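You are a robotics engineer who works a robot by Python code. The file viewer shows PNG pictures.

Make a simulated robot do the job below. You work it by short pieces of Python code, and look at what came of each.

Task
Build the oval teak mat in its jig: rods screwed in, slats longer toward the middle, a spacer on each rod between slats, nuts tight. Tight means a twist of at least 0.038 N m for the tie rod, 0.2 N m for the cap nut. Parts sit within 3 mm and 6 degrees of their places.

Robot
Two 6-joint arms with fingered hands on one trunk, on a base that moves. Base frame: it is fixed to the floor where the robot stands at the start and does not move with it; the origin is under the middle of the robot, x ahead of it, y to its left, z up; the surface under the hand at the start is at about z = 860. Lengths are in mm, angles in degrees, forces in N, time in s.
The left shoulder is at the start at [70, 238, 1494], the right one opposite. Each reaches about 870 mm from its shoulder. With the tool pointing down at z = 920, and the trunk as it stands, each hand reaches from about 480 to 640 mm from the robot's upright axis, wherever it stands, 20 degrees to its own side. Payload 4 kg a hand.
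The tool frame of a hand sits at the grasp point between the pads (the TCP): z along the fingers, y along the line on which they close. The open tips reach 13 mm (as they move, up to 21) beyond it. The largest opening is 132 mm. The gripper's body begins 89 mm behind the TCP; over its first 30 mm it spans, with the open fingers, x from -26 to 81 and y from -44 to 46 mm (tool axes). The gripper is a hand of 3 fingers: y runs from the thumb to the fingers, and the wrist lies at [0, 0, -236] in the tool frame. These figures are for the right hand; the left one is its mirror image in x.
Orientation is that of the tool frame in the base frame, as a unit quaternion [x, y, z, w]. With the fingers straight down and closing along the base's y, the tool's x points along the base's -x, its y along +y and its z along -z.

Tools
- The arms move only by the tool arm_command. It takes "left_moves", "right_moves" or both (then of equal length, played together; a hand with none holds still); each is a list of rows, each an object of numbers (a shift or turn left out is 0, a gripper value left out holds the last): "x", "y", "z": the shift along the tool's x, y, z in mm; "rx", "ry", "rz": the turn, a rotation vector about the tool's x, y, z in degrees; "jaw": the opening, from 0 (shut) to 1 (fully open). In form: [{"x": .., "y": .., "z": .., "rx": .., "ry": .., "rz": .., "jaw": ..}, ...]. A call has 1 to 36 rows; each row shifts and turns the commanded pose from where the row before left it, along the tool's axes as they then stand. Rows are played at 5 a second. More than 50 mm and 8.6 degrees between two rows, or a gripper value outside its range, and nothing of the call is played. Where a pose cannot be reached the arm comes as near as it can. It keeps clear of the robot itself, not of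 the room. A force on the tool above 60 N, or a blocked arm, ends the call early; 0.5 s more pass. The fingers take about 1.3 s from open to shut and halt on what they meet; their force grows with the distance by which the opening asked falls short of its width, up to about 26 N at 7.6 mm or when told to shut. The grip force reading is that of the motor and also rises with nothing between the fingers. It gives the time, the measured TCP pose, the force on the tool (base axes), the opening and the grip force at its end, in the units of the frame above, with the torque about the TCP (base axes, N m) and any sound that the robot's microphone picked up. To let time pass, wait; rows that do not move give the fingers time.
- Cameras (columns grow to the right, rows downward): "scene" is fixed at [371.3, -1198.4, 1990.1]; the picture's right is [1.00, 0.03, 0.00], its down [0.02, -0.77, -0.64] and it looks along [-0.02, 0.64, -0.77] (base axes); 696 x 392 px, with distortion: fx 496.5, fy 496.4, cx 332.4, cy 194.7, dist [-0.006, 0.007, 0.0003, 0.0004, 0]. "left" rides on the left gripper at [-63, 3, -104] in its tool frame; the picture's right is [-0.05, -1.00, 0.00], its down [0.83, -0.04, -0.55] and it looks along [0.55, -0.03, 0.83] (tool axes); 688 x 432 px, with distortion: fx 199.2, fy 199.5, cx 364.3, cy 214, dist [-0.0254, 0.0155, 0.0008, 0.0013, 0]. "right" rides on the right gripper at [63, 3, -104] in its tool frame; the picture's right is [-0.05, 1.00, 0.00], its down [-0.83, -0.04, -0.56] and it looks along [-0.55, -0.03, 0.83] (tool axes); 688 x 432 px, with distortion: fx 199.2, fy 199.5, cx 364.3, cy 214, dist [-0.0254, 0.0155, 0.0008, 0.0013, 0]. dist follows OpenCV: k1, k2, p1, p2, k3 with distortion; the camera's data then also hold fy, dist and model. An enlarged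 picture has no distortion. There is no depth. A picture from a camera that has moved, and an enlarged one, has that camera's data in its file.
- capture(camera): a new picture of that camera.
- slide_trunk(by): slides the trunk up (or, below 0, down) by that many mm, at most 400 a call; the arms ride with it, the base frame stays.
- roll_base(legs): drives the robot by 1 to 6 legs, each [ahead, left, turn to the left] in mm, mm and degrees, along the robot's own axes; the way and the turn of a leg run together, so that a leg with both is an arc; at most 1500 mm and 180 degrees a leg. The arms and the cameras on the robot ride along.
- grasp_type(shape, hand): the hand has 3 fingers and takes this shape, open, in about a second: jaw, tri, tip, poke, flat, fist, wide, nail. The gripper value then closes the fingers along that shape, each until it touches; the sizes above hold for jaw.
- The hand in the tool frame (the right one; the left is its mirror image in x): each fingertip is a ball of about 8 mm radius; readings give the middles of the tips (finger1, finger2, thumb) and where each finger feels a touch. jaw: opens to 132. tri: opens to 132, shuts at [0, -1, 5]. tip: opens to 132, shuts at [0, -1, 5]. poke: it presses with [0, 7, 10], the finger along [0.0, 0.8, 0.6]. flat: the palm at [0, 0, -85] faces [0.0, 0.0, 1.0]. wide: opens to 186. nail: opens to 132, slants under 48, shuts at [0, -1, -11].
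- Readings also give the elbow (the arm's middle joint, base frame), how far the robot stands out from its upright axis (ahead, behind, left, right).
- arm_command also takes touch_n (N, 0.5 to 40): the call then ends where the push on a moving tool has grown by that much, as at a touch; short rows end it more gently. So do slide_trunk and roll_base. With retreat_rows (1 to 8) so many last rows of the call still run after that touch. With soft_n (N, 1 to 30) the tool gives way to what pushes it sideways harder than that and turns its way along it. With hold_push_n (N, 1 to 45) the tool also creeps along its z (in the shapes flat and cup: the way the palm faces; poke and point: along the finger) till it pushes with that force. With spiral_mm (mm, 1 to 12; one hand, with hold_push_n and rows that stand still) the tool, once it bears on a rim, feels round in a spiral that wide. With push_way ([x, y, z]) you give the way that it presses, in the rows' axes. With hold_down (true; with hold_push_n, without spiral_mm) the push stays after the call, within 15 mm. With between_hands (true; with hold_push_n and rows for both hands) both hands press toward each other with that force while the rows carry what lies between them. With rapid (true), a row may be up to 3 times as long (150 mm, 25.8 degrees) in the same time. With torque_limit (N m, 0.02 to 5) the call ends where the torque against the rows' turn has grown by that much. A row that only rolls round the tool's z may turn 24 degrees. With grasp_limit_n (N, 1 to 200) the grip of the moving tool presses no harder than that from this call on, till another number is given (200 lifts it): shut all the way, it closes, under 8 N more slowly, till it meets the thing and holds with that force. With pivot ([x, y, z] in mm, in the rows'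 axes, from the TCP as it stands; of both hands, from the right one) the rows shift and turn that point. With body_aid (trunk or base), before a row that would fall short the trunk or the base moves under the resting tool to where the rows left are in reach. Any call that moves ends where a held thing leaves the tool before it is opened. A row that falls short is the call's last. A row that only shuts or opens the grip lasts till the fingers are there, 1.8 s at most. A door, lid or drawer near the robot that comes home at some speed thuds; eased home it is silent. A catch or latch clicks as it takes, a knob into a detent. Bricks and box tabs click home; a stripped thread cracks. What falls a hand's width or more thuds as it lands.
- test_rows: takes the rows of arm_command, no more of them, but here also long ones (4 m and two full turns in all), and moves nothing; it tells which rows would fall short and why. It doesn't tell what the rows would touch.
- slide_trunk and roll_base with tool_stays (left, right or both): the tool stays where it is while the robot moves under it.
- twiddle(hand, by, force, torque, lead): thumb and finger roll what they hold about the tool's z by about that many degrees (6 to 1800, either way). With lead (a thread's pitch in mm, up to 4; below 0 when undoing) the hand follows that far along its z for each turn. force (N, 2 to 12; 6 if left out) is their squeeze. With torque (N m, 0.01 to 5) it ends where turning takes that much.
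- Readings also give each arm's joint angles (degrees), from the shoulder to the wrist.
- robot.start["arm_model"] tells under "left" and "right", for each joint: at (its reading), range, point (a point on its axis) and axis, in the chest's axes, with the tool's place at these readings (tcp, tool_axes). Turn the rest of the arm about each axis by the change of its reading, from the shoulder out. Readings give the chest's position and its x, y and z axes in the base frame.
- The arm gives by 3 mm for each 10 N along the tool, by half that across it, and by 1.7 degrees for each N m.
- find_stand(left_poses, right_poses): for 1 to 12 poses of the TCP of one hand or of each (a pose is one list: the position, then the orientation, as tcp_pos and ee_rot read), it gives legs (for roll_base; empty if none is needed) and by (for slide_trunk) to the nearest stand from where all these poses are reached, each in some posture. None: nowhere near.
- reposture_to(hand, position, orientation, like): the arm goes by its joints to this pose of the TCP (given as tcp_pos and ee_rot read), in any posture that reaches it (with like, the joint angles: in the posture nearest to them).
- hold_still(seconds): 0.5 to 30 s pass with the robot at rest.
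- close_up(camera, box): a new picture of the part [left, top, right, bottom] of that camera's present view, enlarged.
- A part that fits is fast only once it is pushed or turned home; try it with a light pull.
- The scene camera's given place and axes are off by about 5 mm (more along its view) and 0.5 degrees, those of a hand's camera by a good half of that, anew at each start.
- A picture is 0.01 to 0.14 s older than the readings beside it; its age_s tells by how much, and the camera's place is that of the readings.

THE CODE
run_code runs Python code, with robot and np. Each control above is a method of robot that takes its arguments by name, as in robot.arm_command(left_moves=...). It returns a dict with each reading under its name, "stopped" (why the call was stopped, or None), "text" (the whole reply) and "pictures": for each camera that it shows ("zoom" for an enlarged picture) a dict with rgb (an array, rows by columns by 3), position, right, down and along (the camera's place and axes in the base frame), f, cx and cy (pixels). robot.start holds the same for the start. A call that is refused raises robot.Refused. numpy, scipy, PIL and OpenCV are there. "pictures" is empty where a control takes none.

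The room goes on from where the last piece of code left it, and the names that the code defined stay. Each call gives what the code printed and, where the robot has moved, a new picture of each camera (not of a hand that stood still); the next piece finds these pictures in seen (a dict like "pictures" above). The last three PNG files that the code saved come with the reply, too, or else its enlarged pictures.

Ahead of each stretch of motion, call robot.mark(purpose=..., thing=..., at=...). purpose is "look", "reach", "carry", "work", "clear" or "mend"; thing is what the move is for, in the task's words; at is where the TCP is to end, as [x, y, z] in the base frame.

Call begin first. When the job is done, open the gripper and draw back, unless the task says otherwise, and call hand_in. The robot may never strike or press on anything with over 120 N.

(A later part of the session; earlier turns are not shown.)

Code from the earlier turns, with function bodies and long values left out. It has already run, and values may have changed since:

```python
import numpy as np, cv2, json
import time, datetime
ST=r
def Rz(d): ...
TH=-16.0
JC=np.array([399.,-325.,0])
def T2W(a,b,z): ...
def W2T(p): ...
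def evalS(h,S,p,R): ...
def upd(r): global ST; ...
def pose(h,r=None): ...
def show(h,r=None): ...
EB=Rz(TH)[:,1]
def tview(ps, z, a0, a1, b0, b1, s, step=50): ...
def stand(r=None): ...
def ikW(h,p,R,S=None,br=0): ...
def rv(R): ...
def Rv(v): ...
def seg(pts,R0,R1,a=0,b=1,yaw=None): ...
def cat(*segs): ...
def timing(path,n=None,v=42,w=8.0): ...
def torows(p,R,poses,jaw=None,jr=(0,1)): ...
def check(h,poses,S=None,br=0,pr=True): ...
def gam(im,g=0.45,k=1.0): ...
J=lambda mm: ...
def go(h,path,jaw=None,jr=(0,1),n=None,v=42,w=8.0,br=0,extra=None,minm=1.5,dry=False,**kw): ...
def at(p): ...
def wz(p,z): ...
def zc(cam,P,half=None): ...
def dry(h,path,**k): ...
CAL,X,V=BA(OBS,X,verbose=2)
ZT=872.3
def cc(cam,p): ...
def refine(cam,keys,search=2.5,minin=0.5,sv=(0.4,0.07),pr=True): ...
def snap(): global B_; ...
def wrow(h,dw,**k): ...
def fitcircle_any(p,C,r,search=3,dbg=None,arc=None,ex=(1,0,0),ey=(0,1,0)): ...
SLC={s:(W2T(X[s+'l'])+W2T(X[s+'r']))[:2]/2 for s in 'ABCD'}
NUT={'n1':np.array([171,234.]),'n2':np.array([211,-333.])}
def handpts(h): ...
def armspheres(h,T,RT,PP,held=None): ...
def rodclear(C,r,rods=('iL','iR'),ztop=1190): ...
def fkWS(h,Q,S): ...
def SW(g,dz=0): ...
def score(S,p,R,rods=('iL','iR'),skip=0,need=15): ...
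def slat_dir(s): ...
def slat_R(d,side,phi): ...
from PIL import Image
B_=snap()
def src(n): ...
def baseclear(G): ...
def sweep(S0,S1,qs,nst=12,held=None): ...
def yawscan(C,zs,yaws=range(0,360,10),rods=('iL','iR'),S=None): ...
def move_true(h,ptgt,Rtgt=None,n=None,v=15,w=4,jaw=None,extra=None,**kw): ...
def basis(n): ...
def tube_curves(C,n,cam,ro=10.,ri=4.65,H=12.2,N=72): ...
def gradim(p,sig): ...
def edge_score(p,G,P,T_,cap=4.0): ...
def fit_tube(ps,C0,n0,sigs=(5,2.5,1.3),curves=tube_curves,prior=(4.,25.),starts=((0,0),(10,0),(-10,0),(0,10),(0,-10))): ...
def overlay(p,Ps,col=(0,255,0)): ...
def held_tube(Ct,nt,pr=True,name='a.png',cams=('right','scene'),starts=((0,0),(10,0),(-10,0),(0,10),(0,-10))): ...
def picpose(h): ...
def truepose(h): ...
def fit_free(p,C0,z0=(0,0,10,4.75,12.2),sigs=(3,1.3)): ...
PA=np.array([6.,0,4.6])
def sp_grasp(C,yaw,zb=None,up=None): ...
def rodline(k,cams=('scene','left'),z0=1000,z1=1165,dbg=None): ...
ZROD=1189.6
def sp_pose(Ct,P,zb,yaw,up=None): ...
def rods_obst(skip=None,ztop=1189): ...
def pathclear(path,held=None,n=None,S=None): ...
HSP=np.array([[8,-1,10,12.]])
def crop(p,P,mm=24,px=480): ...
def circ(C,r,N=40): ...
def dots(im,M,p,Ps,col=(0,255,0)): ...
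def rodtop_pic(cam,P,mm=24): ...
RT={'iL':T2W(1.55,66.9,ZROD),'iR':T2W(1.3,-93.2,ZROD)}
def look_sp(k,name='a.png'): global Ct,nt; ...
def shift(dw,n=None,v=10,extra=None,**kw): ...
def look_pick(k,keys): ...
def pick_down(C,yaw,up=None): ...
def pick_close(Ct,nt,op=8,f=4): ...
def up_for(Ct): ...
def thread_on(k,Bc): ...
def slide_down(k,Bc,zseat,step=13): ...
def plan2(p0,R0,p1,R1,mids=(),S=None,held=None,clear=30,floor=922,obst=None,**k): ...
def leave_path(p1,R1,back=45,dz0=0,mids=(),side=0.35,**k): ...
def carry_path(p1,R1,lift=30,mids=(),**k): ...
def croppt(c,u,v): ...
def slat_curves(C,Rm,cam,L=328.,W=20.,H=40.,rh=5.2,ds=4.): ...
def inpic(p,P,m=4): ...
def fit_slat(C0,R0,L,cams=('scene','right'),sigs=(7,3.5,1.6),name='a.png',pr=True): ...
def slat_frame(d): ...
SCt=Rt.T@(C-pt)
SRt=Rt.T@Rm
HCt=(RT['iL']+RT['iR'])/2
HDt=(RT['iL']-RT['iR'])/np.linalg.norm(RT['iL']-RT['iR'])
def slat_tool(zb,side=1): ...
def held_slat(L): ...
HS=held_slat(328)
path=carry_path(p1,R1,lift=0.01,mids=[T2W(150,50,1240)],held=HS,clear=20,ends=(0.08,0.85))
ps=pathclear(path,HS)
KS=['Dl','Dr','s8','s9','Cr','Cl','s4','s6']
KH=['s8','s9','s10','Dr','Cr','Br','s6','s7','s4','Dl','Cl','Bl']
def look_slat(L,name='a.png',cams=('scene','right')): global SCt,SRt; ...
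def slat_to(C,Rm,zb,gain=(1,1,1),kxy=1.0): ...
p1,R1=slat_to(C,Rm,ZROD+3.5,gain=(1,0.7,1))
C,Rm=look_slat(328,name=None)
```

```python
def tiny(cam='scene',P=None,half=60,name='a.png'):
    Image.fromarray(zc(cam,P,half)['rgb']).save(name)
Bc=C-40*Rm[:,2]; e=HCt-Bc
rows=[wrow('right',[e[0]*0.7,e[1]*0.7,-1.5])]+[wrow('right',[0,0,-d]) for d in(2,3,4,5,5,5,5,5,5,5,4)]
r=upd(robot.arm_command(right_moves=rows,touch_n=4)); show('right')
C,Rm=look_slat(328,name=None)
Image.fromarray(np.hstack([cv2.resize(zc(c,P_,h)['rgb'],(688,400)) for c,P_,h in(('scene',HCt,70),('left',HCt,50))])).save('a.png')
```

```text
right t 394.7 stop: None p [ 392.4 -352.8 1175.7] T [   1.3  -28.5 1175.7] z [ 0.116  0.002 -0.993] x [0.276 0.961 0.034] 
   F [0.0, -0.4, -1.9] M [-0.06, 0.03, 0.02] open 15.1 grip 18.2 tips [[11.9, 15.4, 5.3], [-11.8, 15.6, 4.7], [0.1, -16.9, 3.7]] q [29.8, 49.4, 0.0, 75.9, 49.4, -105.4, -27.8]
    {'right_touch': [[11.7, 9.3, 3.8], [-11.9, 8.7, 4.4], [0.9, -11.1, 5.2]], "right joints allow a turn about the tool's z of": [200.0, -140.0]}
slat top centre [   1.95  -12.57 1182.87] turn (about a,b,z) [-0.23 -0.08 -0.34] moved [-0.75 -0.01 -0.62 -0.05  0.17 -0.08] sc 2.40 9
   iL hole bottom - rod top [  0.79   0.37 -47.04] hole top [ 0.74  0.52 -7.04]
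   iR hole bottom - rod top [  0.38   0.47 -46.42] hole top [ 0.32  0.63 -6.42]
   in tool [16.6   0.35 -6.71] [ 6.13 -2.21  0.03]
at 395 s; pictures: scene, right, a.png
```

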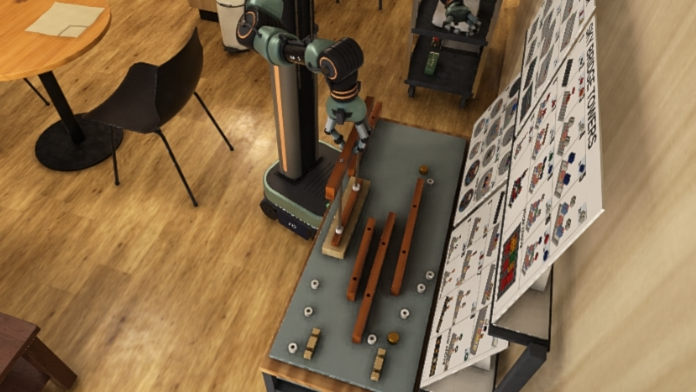

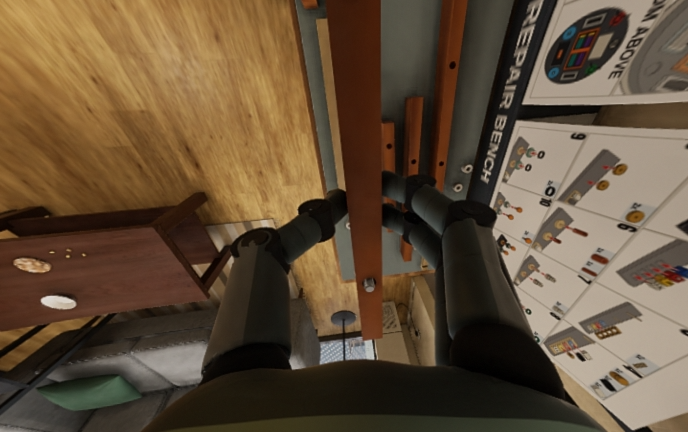

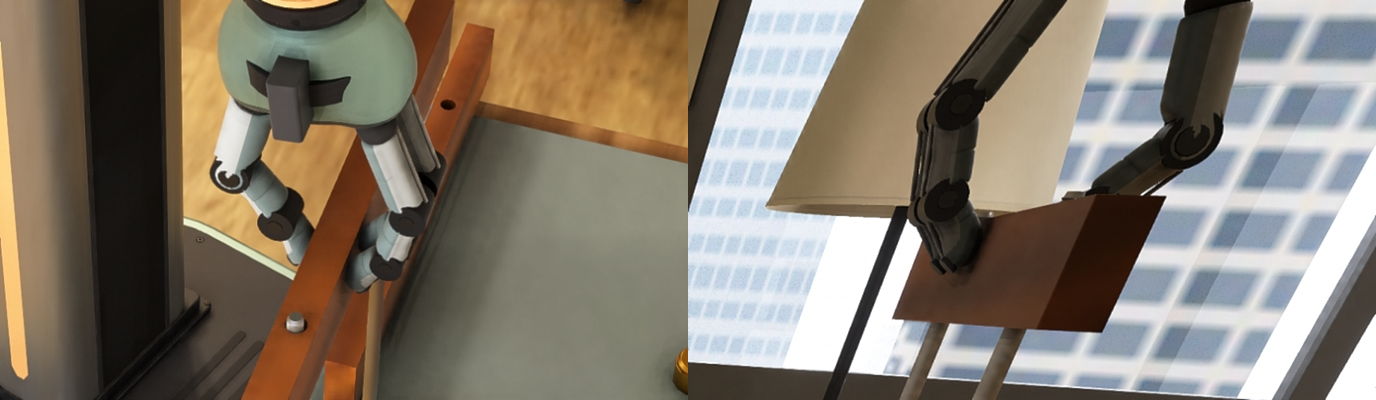

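```python
def slide_slat(C,Rm,zseat,step=12,gap=3.0):
    pt,Rt=truepose('right'); p1,R1=slat_to(C,Rm,zseat+gap,gain=(0.7,0.5,0.5),kxy=0.7); dz=abs(p1[2]-pt[2])
    n=int(np.ceil(dz/step))+3; kk=np.arange(n); w=np.minimum(1,np.minimum((kk+1)/2.5,(n-kk)/4.)); u=np.cumsum(w)/w.sum(); e=rv(Rt.T@R1)
    ps=[(pt+(p1-pt)*a,Rt@Rv(e*a)) for a in u]; q,m=check('right',ps); assert m.min()>1
    r=upd(robot.arm_command(right_moves=torows(pt,Rt,ps)+[{},{}])); show('right')
slide_slat(C,Rm,928.7)
C,Rm=look_slat(328,name=None)
Image.fromarray(np.hstack([cv2.resize(zc(c,P_,h)['rgb'],(688,400)) for c,P_,h in(('scene',wz(HCt,1000),90),('left',wz(HCt,1000),70))])).save('a.png')
```

```text
right 21 rows; min margin 10.1 at 0 [  30.   48.   74.   48. -105.  -29.] max joint step 2.7 end [ 29.  35.  44.  36. -77. -44.]
right t 399.5 stop: None p [ 391.7 -352.7  965.1] T [  0.6 -28.6 965.1] z [ 0.112  0.004 -0.994] x [0.28  0.959 0.035] 
   F [0.3, 0.9, -1.4] M [0.01, 0.03, 0.0] open 15.1 grip 18.2 tips [[12.1, 14.2, 4.6], [-11.8, 15.6, 4.7], [0.1, -16.9, 3.7]] q [27.7, 35.6, 0.0, 47.2, 37.1, -78.0, -42.5]
    {'left_mean force': [-0.33, -0.05, -0.31], 'right_mean force': [0.25, 0.13, -2.02], 'right_touch': [[10.0, 8.3, 3.8], [-12.1, 8.8, 4.0], [0.3, -10.7, 5.6]], "right joints allow a turn about the tool's z of": [210.0, -130.0]}
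slat top centre [  1.49 -12.58 972.66] turn (about a,b,z) [ 0.48  0.26 -0.03] moved [ 0.3   0.44  0.97  0.1  -1.31  0.71] sc 2.29 9
   iL hole bottom - rod top [  -0.34    0.86 -256.26] hole top [  -0.16    0.52 -216.26]
   iR hole bottom - rod top [   0.1     0.96 -257.61] hole top [   0.28    0.62 -217.61]
   in tool [16.94  0.01 -7.71] [ 6.33 -1.53 -0.28]
at 400 s; pictures: scene, right, a.png
```

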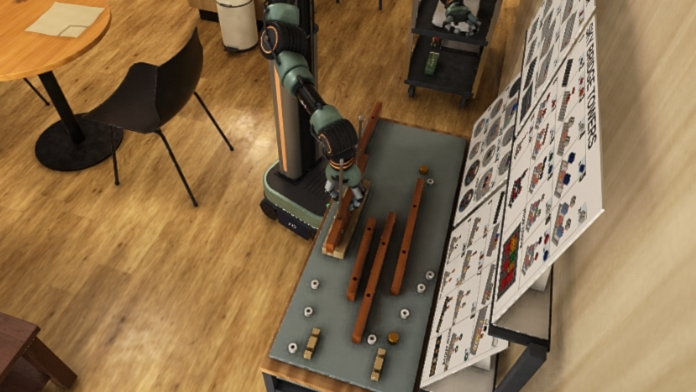

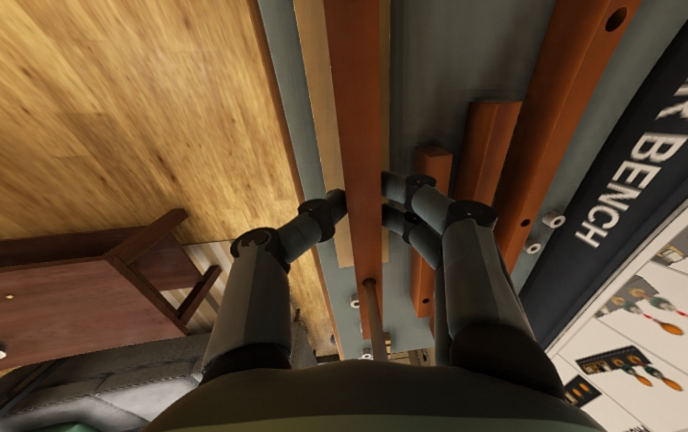

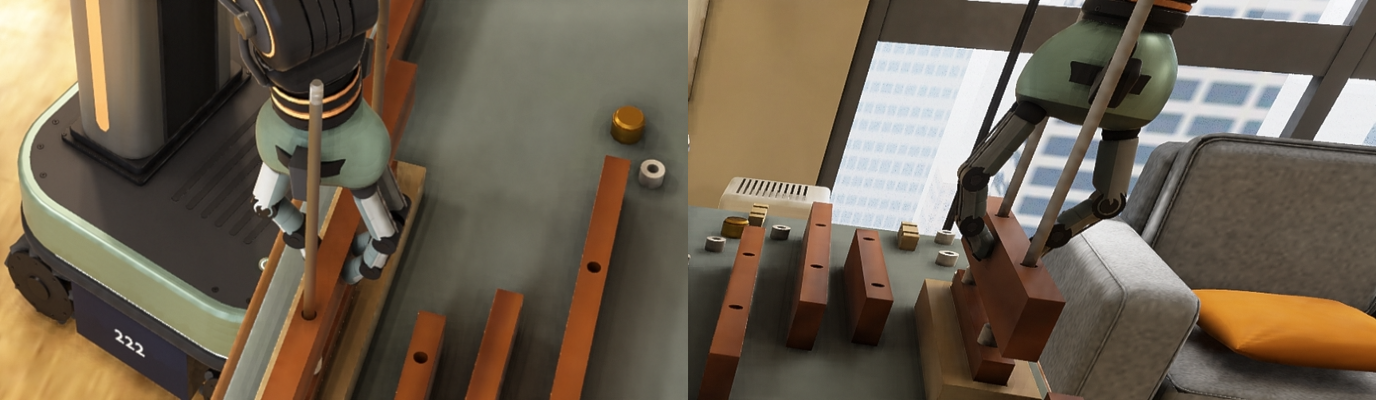

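```python
r=upd(robot.arm_command(right_moves=[wrow('right',[0,0,-2.6]),wrow('right',[0,0,-1.8]),{},{}])); show('right')
def finemodel(op):
    t=(op+17)/2; P=[]
    for x,s in((12,1),(-12,1),(0,-1)):
        J_=[np.array([x,s*t,4.6,8.]),np.array([x,s*(32+(t-21.5)*0.82),-9,9.3]),np.array([x,s*(48+(t-21.5)*0.32),-40,11]),np.array([x,s*33,-85,12])]
        for a,b in zip(J_[:-1],J_[1:]): P+=[a+(b-a)*u for u in np.linspace(0,1,5)[:-1]]
    return np.vstack([P,handpts('right')[10:]])
LEN={'A':328,'B':380,'C':380,'D':240,'E':328}
ONTABLE={'B','C','D','E','n1','n2','s3','s4','s5','s6','s7','s8','s9','s10'}; LEVEL=1
def boxd(P,c,d,hl,hw,z0,z1):
    q=P-c; u=np.abs(q[...,:2]@d[:2])-hl; v=np.abs(q[...,:2]@np.array([-d[1],d[0]]))-hw; w=np.abs(P[...,2]-(z0+z1)/2)-(z1-z0)/2
    D=np.stack([u,v,w],-1); return np.linalg.norm(np.maximum(D,0),axis=-1)+np.minimum(D.max(-1),0)
def cyld(P,c,r,z1): 
    u=np.linalg.norm(P[...,:2]-c[:2],axis=-1)-r; w=P[...,2]-z1; return np.hypot(np.maximum(u,0),np.maximum(w,0))+np.minimum(np.maximum(u,w),0)
def scened(P,r,skip=(),on=None,level=None):
    out={}; level=LEVEL if level is None else level
    for k in (ONTABLE if on is None else on):
        if k in skip: continue
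        if k in LEN: out[k]=boxd(P,T2W(*SLC[k],0),slat_dir(k),LEN[k]/2,10,ZT,ZT+40)
        elif k[0]=='n': out[k]=cyld(P,T2W(*NUT[k],0),13.3,ZT+20)
        else: out[k]=cyld(P,X[k],9.5,ZT+12)
    PT=(P-JC)@Rz(TH); a,z=PT[...,0],P[...,2]
    out['back']=np.minimum(np.where(z>945.5,(287.4+(z-945.5)*0.364-a)*0.94,np.hypot(np.maximum(286.5-a,0),np.maximum(933-z,0))-np.maximum(a-286.5,0)*(z>933)),292-a+1e3*(z>945.5))
    out['shelf']=np.hypot(np.maximum(340-a,0),np.maximum(1250-z,0))
    if 'jig' not in skip:
        out['jig']=boxd(P,HCt,HDt,150,40,ZT,ZT+25)
        out['stack']=np.min([boxd(P,HCt,HDt,L/2,10,876.7+52*i,916.7+52*i) for i,L in enumerate([240,328,380,380,328,240][:level+1])],0)
    for i,a0 in enumerate((35,192)): out['rack%d'%i]=boxd(P,T2W(a0,-407,0),EB,42,11,ZT,ZT+22)
    return {k:(v-r).min() for k,v in out.items()}
def grip_clear(p,R,op,skip=(),lifts=(0,10,22),**k):
    M=finemodel(op); P=np.array([p+[0,0,l]+M[:,:3]@R.T for l in lifts]); d=scened(P,M[:,3],skip,**k); k_=min(d,key=d.get); return d[k_],k_
def sp_scan(k,S=None,yaws=range(0,360,10),dzs=(0,),pr=True,**kw):
    S=stand() if S is None else S; out=[]
    for y in yaws:
        p,R=sp_grasp(X[k],y); d,w=grip_clear(p,R,22,(k,),**kw)
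        ms=[min(score((S*[1,1,1,0]+[0,0,0,dz])[None],p+[0,0,l],R)[0][0] for l in(0,25)) for dz in dzs]; out.append((y,d,w,ms))
        if pr and max(ms)>0: print(y,'clear %.1f %s'%(d,w),np.round(ms,1))
    return out
sp_scan('s3',dzs=(0,-60,-120));
```

```text
right t 400.4 stop: None p [ 393.1 -354.4  960.5] T [  2.4 -29.9 960.5] z [ 0.113 -0.    -0.994] x [0.276 0.961 0.031] 
   F [-0.4, -0.2, -2.1] M [0.0, 0.03, -0.01] open 15.1 grip 18.1 tips [[12.1, 14.2, 4.6], [-11.8, 15.6, 4.7], [0.1, -16.9, 3.7]] q [28.1, 35.3, 0.0, 45.9, 36.8, -77.2, -43.0]
    {'left_mean force': [0.06, -0.01, 0.09], 'right_mean force': [0.07, 0.04, -1.26], 'right_touch': [[11.6, 9.3, 4.0], [-11.9, 9.6, 3.7], [0.2, -10.8, 4.5]], "right joints allow a turn about the tool's z of": [210.0, -120.0]}
30 clear -2.0 n1 [-99.  -99.    2.9]
40 clear 0.7 n1 [-99.  -99.   10.3]
50 clear 5.6 n1 [-99.    2.8   9.9]
60 clear 11.5 n1 [-99.    9.7   9.3]
70 clear 9.8 B [-99.    9.8   9.1]
80 clear 6.5 B [3.3 9.9 9.4]
90 clear 3.3 B [ 7.8 10.5 10.3]
100 clear -2.1 B [10.3 11.6 11.6]
110 clear -9.0 B [11.5 13.1 13.2]
120 clear -15.2 B [11.9 15.  15.2]
130 clear -16.2 B [11.3 16.9 17.3]
140 clear -13.8 B [ 9.8 18.9 19.5]
150 clear -10.1 B [ 7.  18.4 21.6]
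160 clear -3.4 B [ 1.4 16.1 23.1]
170 clear -1.0 n1 [-99.   12.9  20.7]
180 clear -0.8 n1 [-99.    8.5  17.7]
190 clear 1.2 n1 [-99.   -0.7  13.9]
200 clear 4.8 n1 [-99.  -99.    8.9]
at 401 s; pictures: scene, right
```

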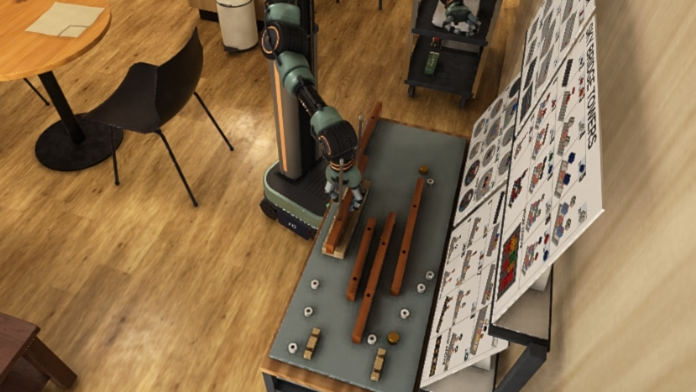

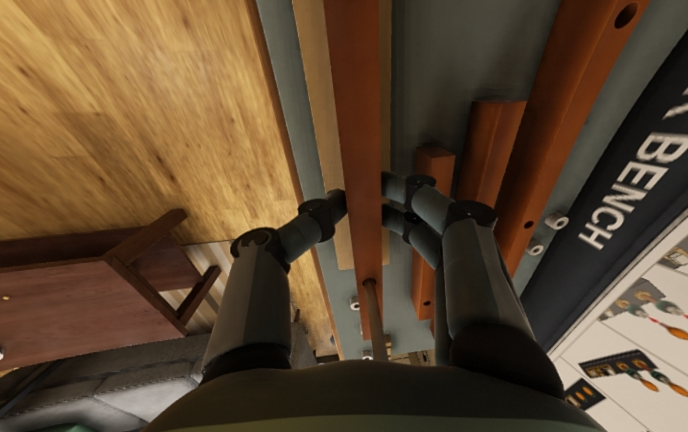

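```python
def pathfine(path,op,skip=(),S=None,held=None,n=None,pr=True):
    S=stand() if S is None else S; ps=timing(path,n or 30); M=finemodel(op); M=M if held is None else np.vstack([M,held]); out=[]
    for p,R in ps:
        d=scened(p+M[:,:3]@R.T,M[:,3],skip); k=min(d,key=d.get); out.append('%s:%.0f'%(k,d[k]))
    if pr: print(' '.join(out))
robot.mark(purpose='clear',thing='slat',at=at(pose('right')[0]+[0,0,35]))
r=upd(robot.arm_command(right_moves=[wrow('right',[0,0,-0.8]),{'jaw':J(28)}])); show('right')
pg,Rg=sp_grasp(X['s3'],84); p0,R0=pose('right'); pa=p0+[0,0,38]; pb=pg+[0,0,62]
path=cat(seg([p0,pa],R0,R0),plan2(pa,R0,pb,Rg,[T2W(110,-10,1020)],clear=22,floor=935),seg([pb,pg+[0,0,22]],Rg,Rg))
ps=pathclear(path); pathfine(path,28,('s3',)); dry('right',path)
```

```text
right t 401.8 stop: None p [ 393.1 -354.1  960. ] T [  2.3 -29.6 960. ] z [ 0.111  0.001 -0.994] x [0.279 0.96  0.032] 
   F [-0.3, 0.7, -0.2] M [-0.04, 0.0, 0.02] open 27.4 grip 0.1 tips [[12.5, 22.6, 4.9], [-12.2, 21.0, 6.0], [0.1, -23.3, 4.1]] q [28.3, 35.2, 0.0, 45.6, 36.7, -77.1, -43.1]
    {"right joints allow a turn about the tool's z of": [210.0, -120.0]}
   plan len 331 rot 86 floor 16.6 back 43 obst 21.8 zmax 1036 m 10.4 cost 12.9
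   plan len 324 rot 118 floor 16.5 back 43 obst 21.3 zmax 1030 m 10.4 cost 15.8
right 17 rows; min margin 10.4 at 14 [ 29.  -2.  55. -19. -67. -24.] max joint step 10.4 end [ 33.  -2.  42. -20. -58. -21.]
rod clear [ 11.  10.  12.  20.  31.  25.  23.  28.  34.  41.  55.  86. 120. 154. 172. 172. 172.]
tcp [[2, -30, 976], [17, -25, 1004], [45, -12, 1017], [90, 28, 1034], [104, 58, 1035], [121, 93, 1025], [165, 147, 984], [199, 188, 951], [199, 188, 911]]
stack:3 stack:7 stack:17 stack:18 stack:21 stack:24 stack:27 stack:32 stack:39 stack:50 stack:65 stack:73 stack:77 stack:79 stack:81 stack:82 stack:83 stack:84 stack:85 stack:87 stack:89 B:77 B:65 B:50 B:37 B:29 B:26 B:11 B:5 B:5
every row is in reach
at 402 s; pictures: scene, right
```

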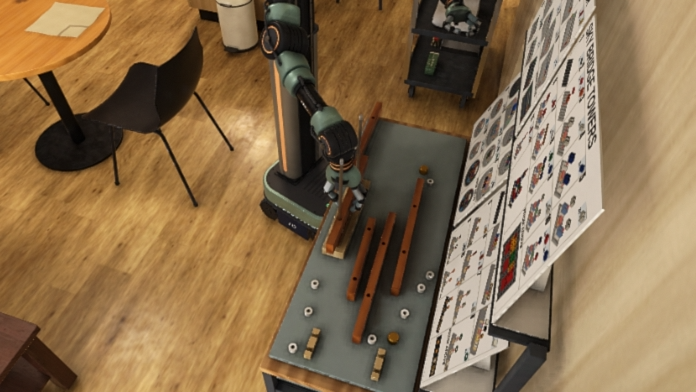

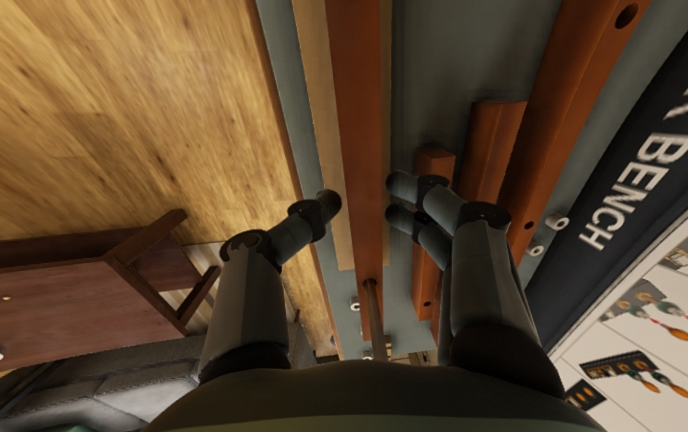

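```python
path=cat(seg([p0,pa],R0,R0),plan2(pa,R0,pb,Rg,[],clear=22,floor=935),seg([pb,pg+[0,0,42]],Rg,Rg))
robot.mark(purpose='reach',thing='spacer',at=at(pg))
go('right',path,jaw=(28,22),jr=(0.45,0.5),v=36,extra=[{}])
C=look_pick('s3',['s3','Bl','Br','Cl','s4','s5']); pt,Rt=truepose('right'); print(W2T(pt),W2T(pg))
refine('scene',KS,pr=False); print('slat A in the stack'); Cs,Rs=fit_slat(wz(HCt,968.7),slat_frame(HDt),328,cams=('scene',),sigs=(3,1.5),name=None)
```

```text
plan len 331 rot 86 floor 16.6 back 43 obst 21.8 zmax 1036 m 10.4 cost 12.9
right 18 rows; min margin 10.6 at 16 [ 30.  -2.  53. -19. -65. -24.] max joint step 9.5 end [ 31.  -2.  49. -19. -63. -23.]
right t 406.6 stop: None p [ 641.2 -199.   928.1] T [198.1 187.9 928.1] z [ 0.11  -0.389 -0.915] x [ 0.098  0.92  -0.38 ] 
   F [-0.2, -0.6, 0.9] M [0.05, 0.01, 0.0] open 20.9 grip 0.1 tips [[12.3, 18.7, 5.1], [-11.5, 19.1, 5.0], [0.8, -20.4, 4.3]] q [30.1, -1.9, 0.0, 50.4, -19.0, -63.3, -22.9]
    {"right joints allow a turn about the tool's z of": [190.0, -150.0]}
   err [-1.1 -0.5 -3.2] [ 0.03  0.06 -0.12]
right [('s3', [-1.0, -0.0]), ('Bl', [-1.1, 0.7]), ('Br', [-1.3, 1.5]), ('Cl', [-0.8, 1.8]), ('s4', [-1.6, 1.4]), ('s5', [-1.6, 1.6])] -> [ 0.89  0.05 -0.24 -0.02  0.05 -0.02] res 1.2
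s3 [199.23 192.26 884.5 ] [-0.01  0.01  9.5   4.73 11.47] 3.29
[198.54877203 186.93789908 928.62184041] [199.222427   188.37355124 889.28635918]
slat A in the stack
slat top centre [  1.54 -11.16 966.7 ] turn (about a,b,z) [ 0.19 -0.13 -0.17] moved [ 1.99 -0.11 -2.   -0.06 -0.39  0.05] sc 2.72 3
at 407 s; pictures: scene, right, a.png
```

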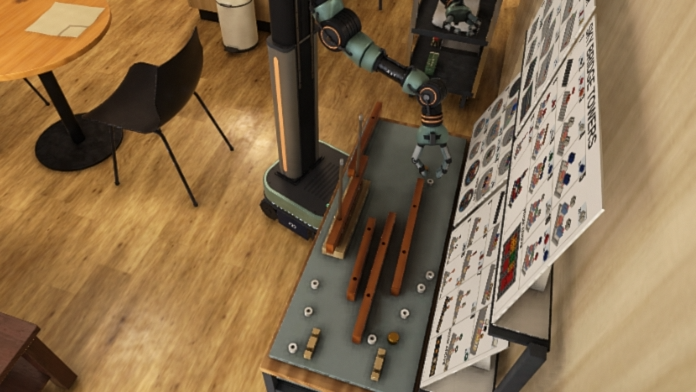

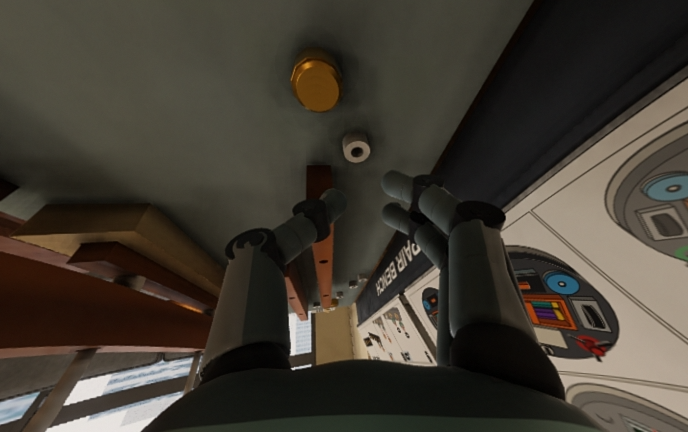

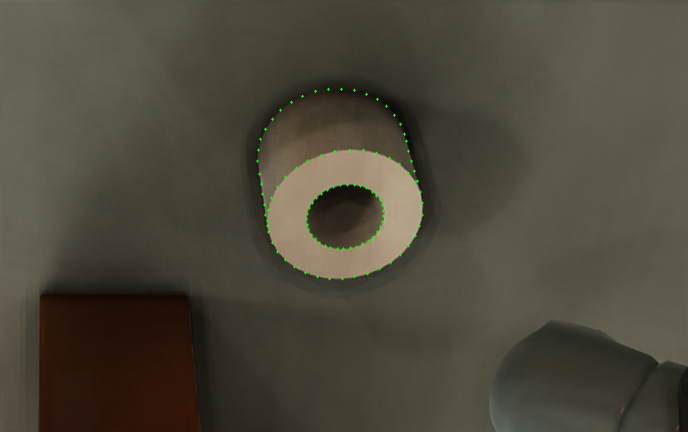

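```python
def pick_down(C,yaw,up=None,n=None):
    pg,Rg=sp_grasp(C,yaw,up=up); pt,Rt=truepose('right'); pg=pg-[0,0,0.3]; d=pg-pt
    n=n or (4 if abs(d[2])<30 else 6); ps=timing(seg([pt,pt+d*[1,1,0.3],pg],Rt,Rg),n); q,m=check('right',ps); assert m.min()>0.5
    r=upd(robot.arm_command(right_moves=torows(pt,Rt,ps)+[{},{}])); show('right')
    snap(); pt,Rt=truepose('right')
    Ct,nt,C2,n_=held_tube(Rt.T@(C-pt),Rt.T@[0,0,1.],cams=('right',),starts=((0,0),)); A=Ct-1.5*nt
    print('grip point in tool',A.round(2),'off',(A-PA).round(2),'high by %.2f'%((PA-A)@nt),'F',ST['right_mean force']); return Ct,nt,A
def pick_ok(A,nt):
    d=A-PA; hz=d-nt*(d@nt); return np.linalg.norm(hz)<2.2 and -(d@nt)<1.6
Ct,nt,A=pick_down(C,84)
if pick_ok(A,nt): Ct,nt=pick_close(Ct,nt)
```

```text
right 6 rows; min margin 7.0 at 5 [ 36.  -2.  32. -22. -52. -18.] max joint step 4.1 end [ 36.  -2.  32. -22. -52. -18.]
right t 408.9 stop: None p [ 642.  -197.1  890.8] T [198.3 189.9 890.8] z [ 0.11  -0.385 -0.916] x [ 0.092  0.922 -0.376] 
   F [0.3, 0.3, -0.4] M [-0.01, 0.0, 0.01] open 20.9 grip 0.1 tips [[12.3, 18.7, 5.1], [-11.5, 19.1, 5.0], [0.8, -20.4, 4.3]] q [34.3, -2.0, 0.0, 36.1, -21.0, -53.7, -19.2]
    {'left_mean force': [0.03, 0.16, 0.09], 'right_mean force': [-0.23, 0.11, -0.29], "right joints allow a turn about the tool's z of": [190.0, -150.0]}
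top [199.32 192.58 884.01] n [0.001 0.003 1.   ] sc 3.17 tool [ 4.55 -0.75  5.02] [-0.374  0.138 -0.917] tilt 0.2
grip point in tool [ 5.11 -0.96  6.39] off [-0.89 -0.96  1.79] high by 1.44 F [-0.23, 0.11, -0.29]
right t 410.1 stop: None p [ 642.1 -197.   890.7] T [198.4 190.  890.7] z [ 0.11  -0.385 -0.916] x [ 0.092  0.922 -0.376] 
   F [-0.4, 0.2, 0.3] M [-0.01, -0.01, -0.01] open 12.5 grip 3.8 tips [[12.2, 15.2, 5.5], [-11.9, 10.7, 3.6], [0.2, -13.5, 3.8]] q [34.3, -2.0, 0.0, 36.1, -21.0, -53.7, -19.2]
    {'left_mean force': [-0.03, 0.05, -0.03], 'right_mean force': [-0.19, -0.24, 0.01], 'right_touch': [[9.5, 9.1, 4.8], None, [3.4, -7.1, 3.9]], "right joints allow a turn about the tool's z of": [190.0, -150.0]}
top [200.97 193.55 884.77] n [0.043 0.031 0.999] sc 2.54 tool [4.64 1.16 4.32] [-0.355  0.184 -0.917] tilt 3.0
  tip height over top -1.2  from axis 15.9
  tip height over top 8.3  from axis 17.2
  tip height over top -0.6  from axis 15.3
at 410 s; pictures: scene, right, a.png
```

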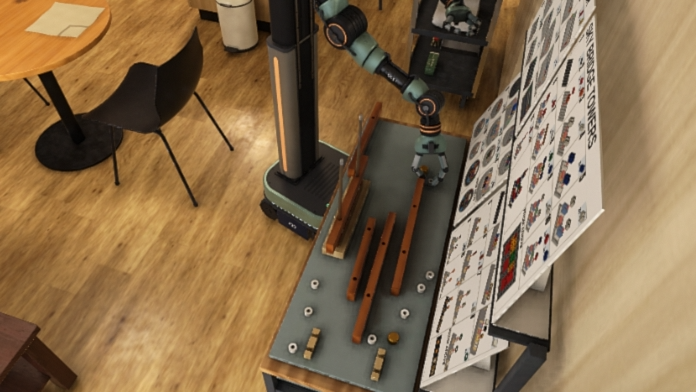

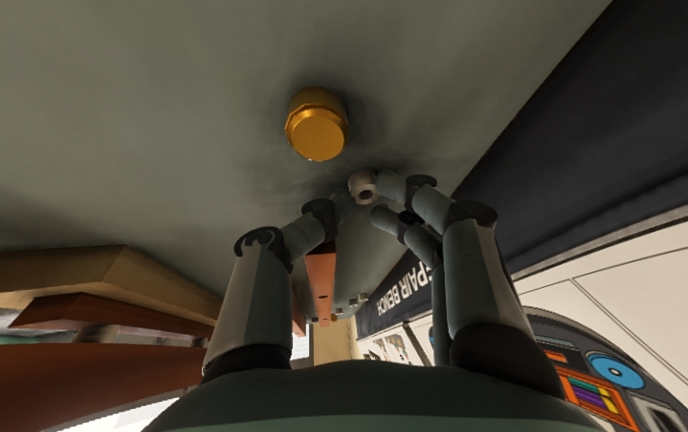

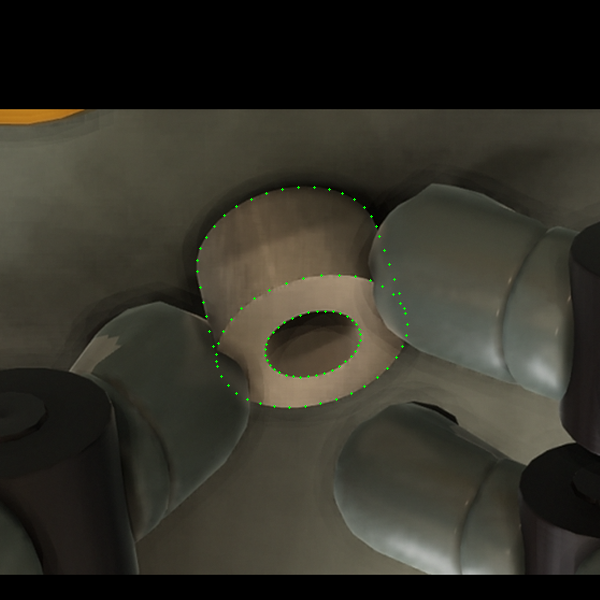

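```python
up=up_for(Ct); print(up,np.degrees(np.arccos(up@nt)))
p1,R1=sp_pose(Ct,RT['iL'],ZROD+11,90,up)
path=carry_path(p1,R1,lift=48,mids=[T2W(110,130,1200)],held=HSP,clear=30,ends=(0.08,0.8)); ps=pathclear(path,HSP); pathfine(path,12,('s3',)); assert dry('right',path)
q,m=check('right',[(p1-[0,0,t],R1) for t in np.linspace(0,232,20)]); assert m.min()>2
robot.mark(purpose='carry',thing='spacer',at=at(sp_pose(Ct,RT['iL'],968.7,90,up)[0]))
go('right',path,extra=[{}])
Bc=look_sp('iL')
```

```text
[-0.38710215  0.13999146 -0.91134753] 3.1443589798836538
   plan len 416 rot 26 floor 25.2 back 41 obst 28.1 zmax 1232 m 11.1 cost 9.9
   plan len 416 rot 26 floor 25.2 back 41 obst 28.1 zmax 1232 m 11.1 cost 9.9
right 14 rows; min margin 10.6 at 1 [ 30.  -2.  51. -19. -64. -24.] max joint step 13.1 end [  10.   56.  117.   42. -100.  -17.]
rod clear [172. 172. 155. 136. 117. 100.  85.  70.  56.  51.  41.  30.   7.  -0.]
tcp [[198, 190, 906], [187, 180, 971], [150, 166, 1036], [123, 150, 1104], [103, 131, 1175], [62, 105, 1230], [10, 71, 1223]]
B:8 B:8 B:10 B:20 B:32 B:46 B:60 B:73 B:88 B:103 B:117 stack:126 stack:133 stack:141 stack:151 stack:162 stack:173 stack:185 shelf:195 shelf:199 shelf:205 shelf:213 shelf:223 shelf:234 shelf:247 stack:248 stack:244 stack:240 stack:237 stack:235
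every row is in reach
right 20 rows; min margin 13.0 at 0 [  10.   56.  117.   42. -100.  -17.] max joint step 1.9 end [ -2.  31.  95.  16. -73. -32.]
right 14 rows; min margin 10.6 at 1 [ 30.  -2.  51. -19. -64. -24.] max joint step 13.1 end [  10.   56.  117.   42. -100.  -17.]
right t 413.7 stop: None p [ 415.6 -261.9 1219.1] T [  -1.4   65.2 1219.1] z [ 0.159 -0.386 -0.909] x [ 0.002  0.921 -0.391] 
   F [0.1, 0.4, 0.3] M [0.03, 0.01, -0.01] open 12.5 grip 3.4 tips [[12.2, 15.2, 5.5], [-11.9, 10.7, 3.6], [0.2, -13.5, 3.8]] q [7.9, 58.8, 0.0, 118.9, 44.2, -98.1, -15.0]
    {'right_touch': [[9.2, 8.6, 5.0], None, [2.4, -7.2, 4.2]], "right joints allow a turn about the tool's z of": [180.0, -150.0]}
   err [-2.   1.4  0.9] [-0.09 -0.49  0.05]
top [  -0.32   68.12 1213.19] n [0.031 0.049 0.998] sc 2.31 tool [4.44 1.2  4.25] [-0.354  0.191 -0.916] tilt 3.3
bottom - rod top [-2.25  0.64 11.61]
at 414 s; pictures: scene, right, a.png
```

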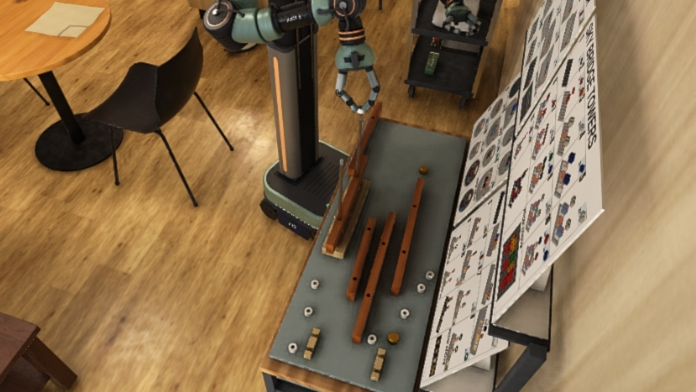

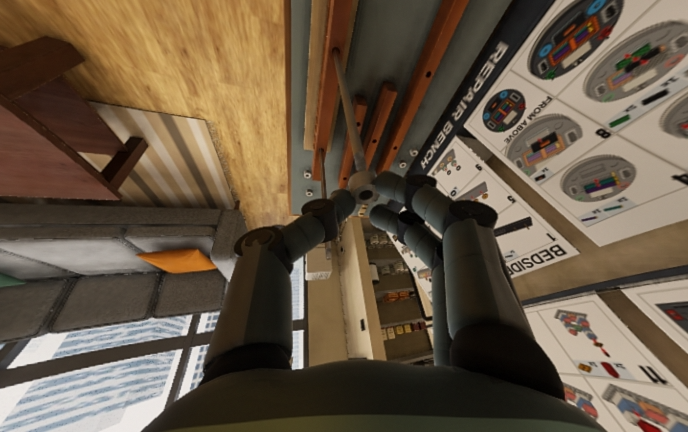

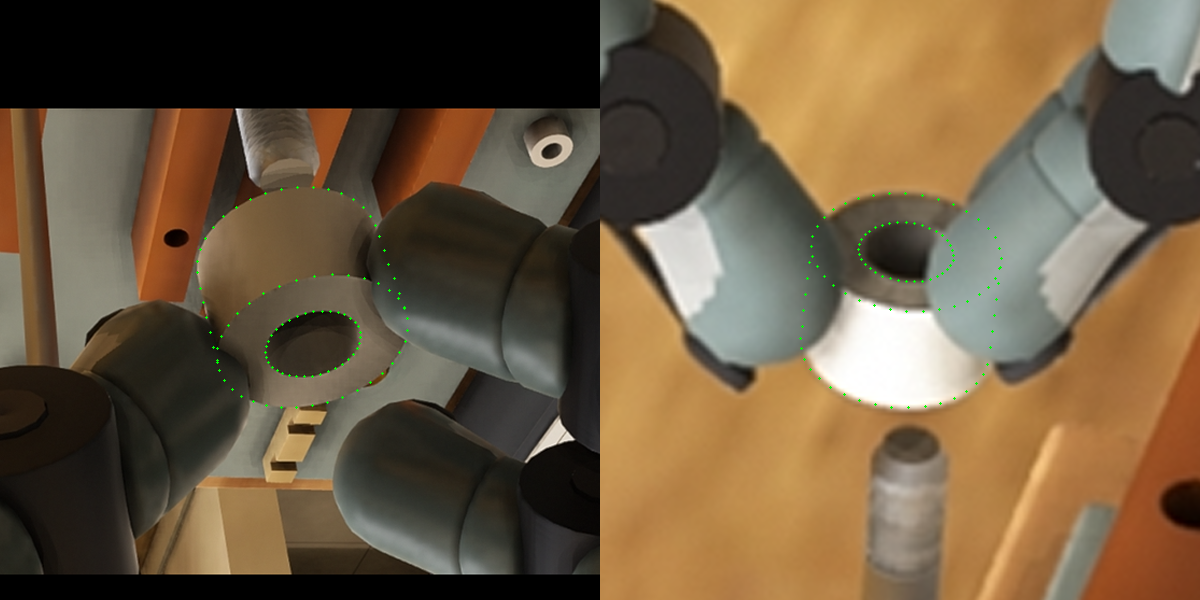

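```python
def rodtops(cams=('scene',)):
    for k in('iL','iR'):
        for c in cams:
            o=fitcircle_any(zc(c,RT[k]),RT[k],3.0,1.6); print('  tip',k,c,(Rz(-TH)@(o[0]-RT[k]))[:2].round(2),np.round(o[1:],2))
rodtops()
Bc,ok=thread_on('iL',Bc); print(ok)
if ok:
    slide_down('iL',Bc,968.7-1.0)
    snap(); refine('scene',KS,pr=False); refine('right',KH,pr=False); Ct,nt,C,n_=held_tube(Ct,nt,starts=((0,0),))
```

```text
tip iL scene [0.23 0.28] [2.88 2.68]
  tip iR scene [0.3  0.59] [2.95 2.  ]
right t 414.4 stop: None p [ 418.1 -262.7 1208.8] T [   1.2   65.2 1208.8] z [ 0.159 -0.386 -0.909] x [ 0.002  0.921 -0.391] 
   F [0.4, 0.7, 0.1] M [-0.02, 0.02, -0.02] open 12.5 grip 3.6 tips [[12.2, 15.2, 5.5], [-11.9, 10.7, 3.6], [0.2, -13.5, 3.8]] q [7.8, 56.7, 0.0, 118.1, 42.2, -98.0, -16.3]
    {'right_touch': [[8.3, 8.8, 5.5], None, [2.9, -6.6, 3.5]], "right joints allow a turn about the tool's z of": [190.0, -150.0]}
top [   2.48   67.97 1204.93] n [0.024 0.042 0.999] sc 2.35 tool [4.57 1.21 3.98] [-0.357  0.183 -0.916] tilt 2.8
bottom - rod top [0.64 0.57 3.34]
right t 415.8 stop: None p [ 416.8 -262.9 1194. ] T [  -0.    64.6 1194. ] z [ 0.156 -0.386 -0.909] x [ 0.003  0.921 -0.39 ] 
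   F [-0.2, 0.3, 0.5] M [-0.01, 0.0, 0.02] open 12.5 grip 3.9 tips [[12.2, 15.2, 5.5], [-11.9, 10.7, 3.6], [0.2, -13.5, 3.8]] q [5.9, 55.8, 0.0, 117.4, 40.5, -96.1, -16.7]
    {'right_touch': [[9.1, 8.7, 4.7], None, [3.0, -6.8, 3.7]], "right joints allow a turn about the tool's z of": [190.0, -150.0]}
top [   1.61   66.73 1189.35] n [0.038 0.029 0.999] sc 2.40 tool [4.64 1.19 3.89] [-0.373  0.191 -0.908] tilt 2.7
bottom - rod top [ -0.39  -0.51 -12.24]
True
right 20 rows; min margin 13.7 at 0 [  6.  55. 117.  40. -97. -18.] max joint step 1.8 end [ -2.  31.  95.  16. -72. -31.]
right t 420.1 stop: None p [ 416.6 -263.7  986.1] T [  0.   63.8 986.1] z [ 0.156 -0.386 -0.909] x [ 0.003  0.921 -0.39 ] 
   F [-0.4, 1.2, -0.1] M [0.0, 0.0, -0.05] open 12.5 grip 3.5 tips [[12.2, 15.2, 5.5], [-11.9, 10.7, 3.6], [0.2, -13.5, 3.8]] q [-2.4, 31.4, 0.0, 95.4, 16.2, -72.4, -31.0]
    {'right_touch': [[9.6, 9.4, 5.0], None, [2.7, -8.2, 3.6]], "right joints allow a turn about the tool's z of": [200.0, -140.0]}
top [  2.21  67.05 981.16] n [0.038 0.029 0.999] sc 2.07 tool [4.7  0.9  3.74] [-0.374  0.19  -0.908] tilt 2.7
at 420 s; pictures: scene, right, a.png
```

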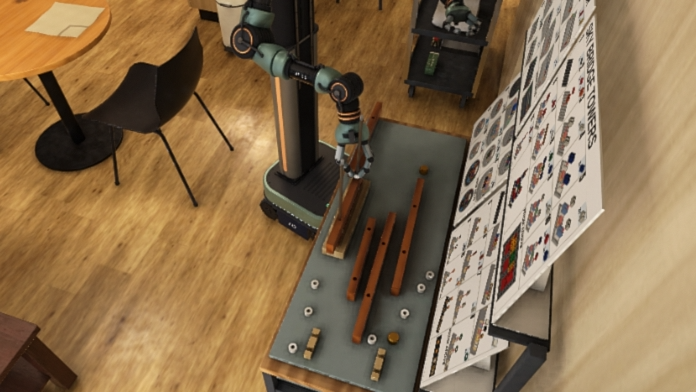

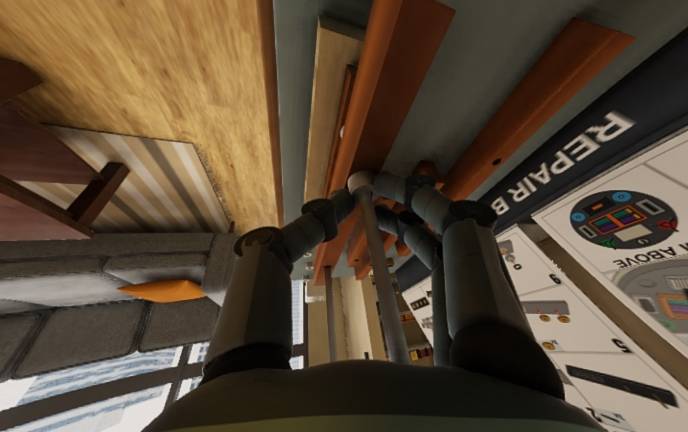

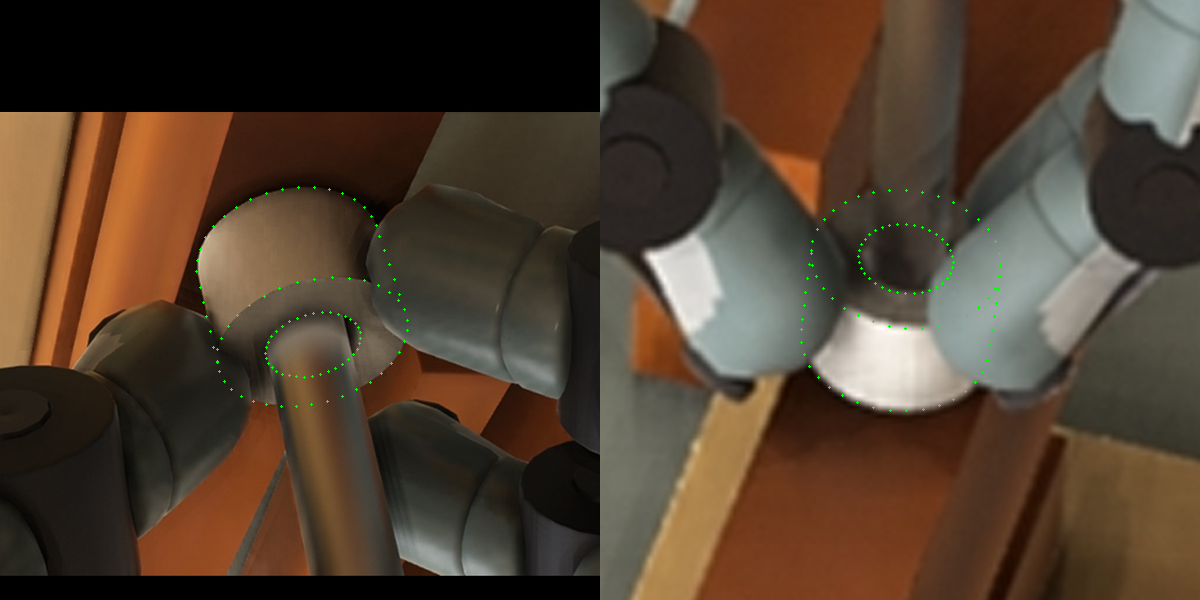

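```python
snap()
ims=[tview([cc(c,B_[c])],0,-1400,700,-2000,1000,0.3,200) for c in('right','scene')]
Image.fromarray(np.hstack([gam(i,0.8) for i in ims])).save('a.png')
import glob; print(sorted(glob.glob('*'))[-30:], len(glob.glob('*')))
```

```text
['a1.png', 'a2.png', 'a3.png', 'b.png', 'b1.png', 'b2.png', 'b3.png', 'c1.png', 'c2.png', 'c3.png', 'd1.png', 'd2.png', 'd3.png', 'e1.png', 'e2.png', 'e3.png', 'f1.png', 'f2.png', 'g1.png', 'g2.png', 'h1.png', 'h2.png', 'h3.png', 'now.json', 'o1.png', 'o2.png', 'pics', 'printed.txt', 'rc.png', 'sc.png'] 31
at 420 s; pictures: a.png
```

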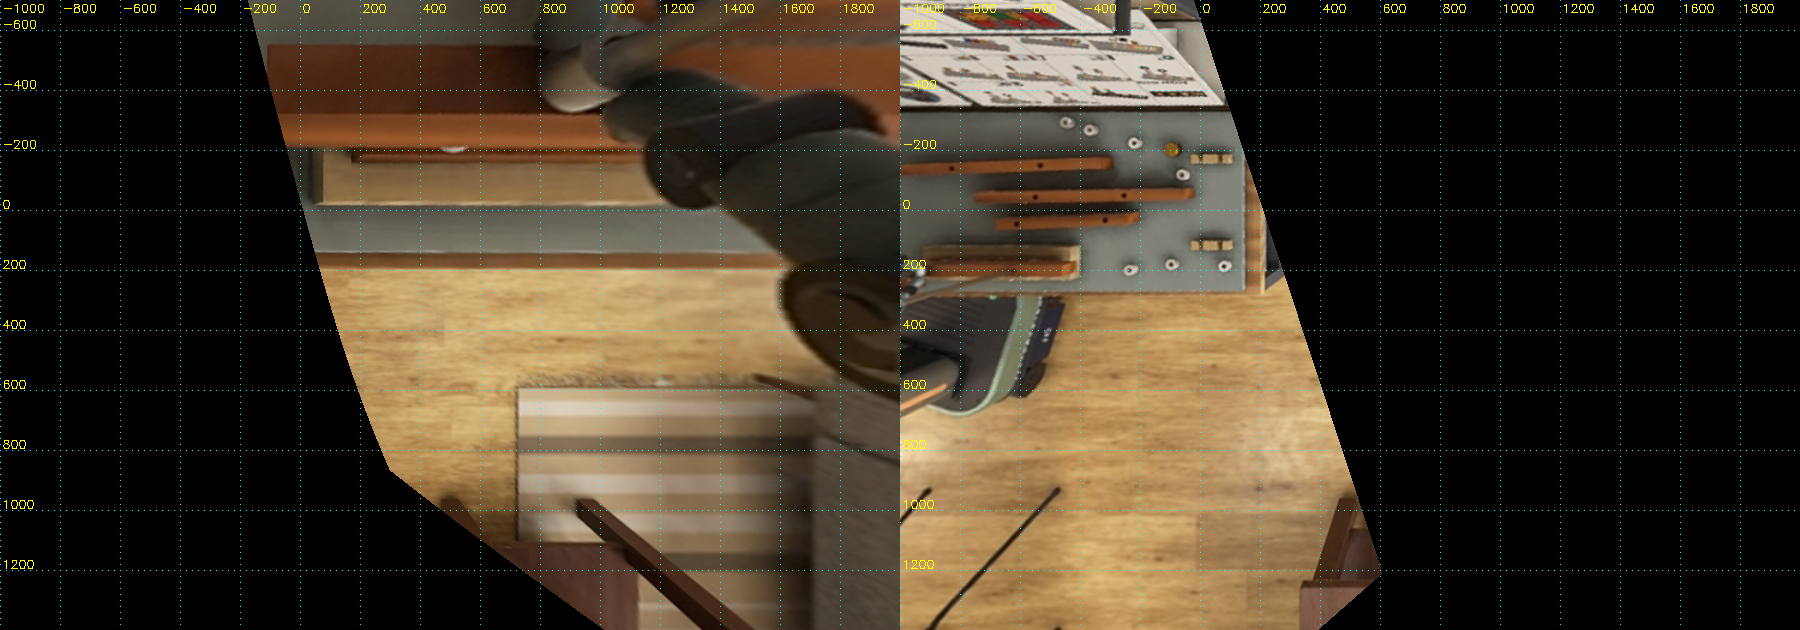

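```python
def backclear(C,r):
    PT=(C-JC)@Rz(TH); a,b,z=PT[...,0],PT[...,1],C[...,2]
    da=np.where(z<1255,(287.4+np.maximum(0,z-945.5)*0.364-a)*0.94,(335+(z-1255)*0.36-a)*0.94); da=np.minimum(da,np.hypot(np.maximum(335-a,0),z-1255))
    db=np.maximum(np.abs(b+13)-475,0); return np.where(db>0,np.hypot(np.maximum(da,0),db),da)-r
def score2(S,p,R,rods=('iL','iR'),need=15):
    q,m=evalS('right',S,p,R)[0]; out=m.copy(); k=m>-2
    if k.any():
        C,r=armspheres('right',*fkWS('right',q[k],S[k])); cl=rodclear(C,r,rods).min(1) if rods else np.full(k.sum(),99.); bk=backclear(C[:,10:],r[10:]).min(1)
        out[k]=np.minimum(np.minimum(m[k],(cl-need)/2+5),(bk-15)/2+5)
    return out
aa,bb,pp=np.meshgrid(np.arange(-640,200,25),np.arange(-1000,760,25),np.arange(-40,181,10),indexing='ij'); GA=np.c_[aa.ravel(),bb.ravel(),pp.ravel()].astype(float)
def floorok(G):
    c,s=np.cos(np.radians(G[:,2]))[:,None],np.sin(np.radians(G[:,2]))[:,None]; pts=np.array([[-545,-720],[-545,-850],[-545,-1000],[-700,-720],[-920,-470],[-920,-600],[-900,477],[-900,904],[-800,700.]])
    d=pts[None]-G[:,None,:2]; x=np.abs(d[...,0]*c+d[...,1]*s)-175; y=np.abs(-d[...,0]*s+d[...,1]*c)-175
    return (np.hypot(np.maximum(x,0),np.maximum(y,0))+np.minimum(np.maximum(x,y),0)-60).min(1)>10
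GA=GA[(baseclear(GA)>40)&floorok(GA)&~((GA[:,0]>-75)&(np.abs(GA[:,1]+20)<480))]; print(len(GA))
t0=time.time(); YW=np.arange(0,360,15)
def ev_rod2(G,k,zlow):
    o='iL' if k=='iR' else 'iR'; S=SW(G); out=np.full((len(YW),len(G)),-99.)
    for i,y in enumerate(YW):
        m=score2(S,*sp_grasp(RT[k],y,1202),rods=(o,)); kk=m>0
        for z in np.linspace(1202,zlow,3)[1:]:
            if kk.any(): m[kk]=np.minimum(m[kk],score2(S[kk],*sp_grasp(RT[k],y,z),rods=(o,)))
        out[i]=m
    return out
ER={k:ev_rod2(GA,k,968) for k in('iL','iR')}; print(time.time()-t0,[(e.max(0)>4).sum() for e in ER.values()])
```

```text
14924
92.41265153884888 [np.int64(1321), np.int64(1512)]
at 420 s; pictures: none, as the robot has not moved
```

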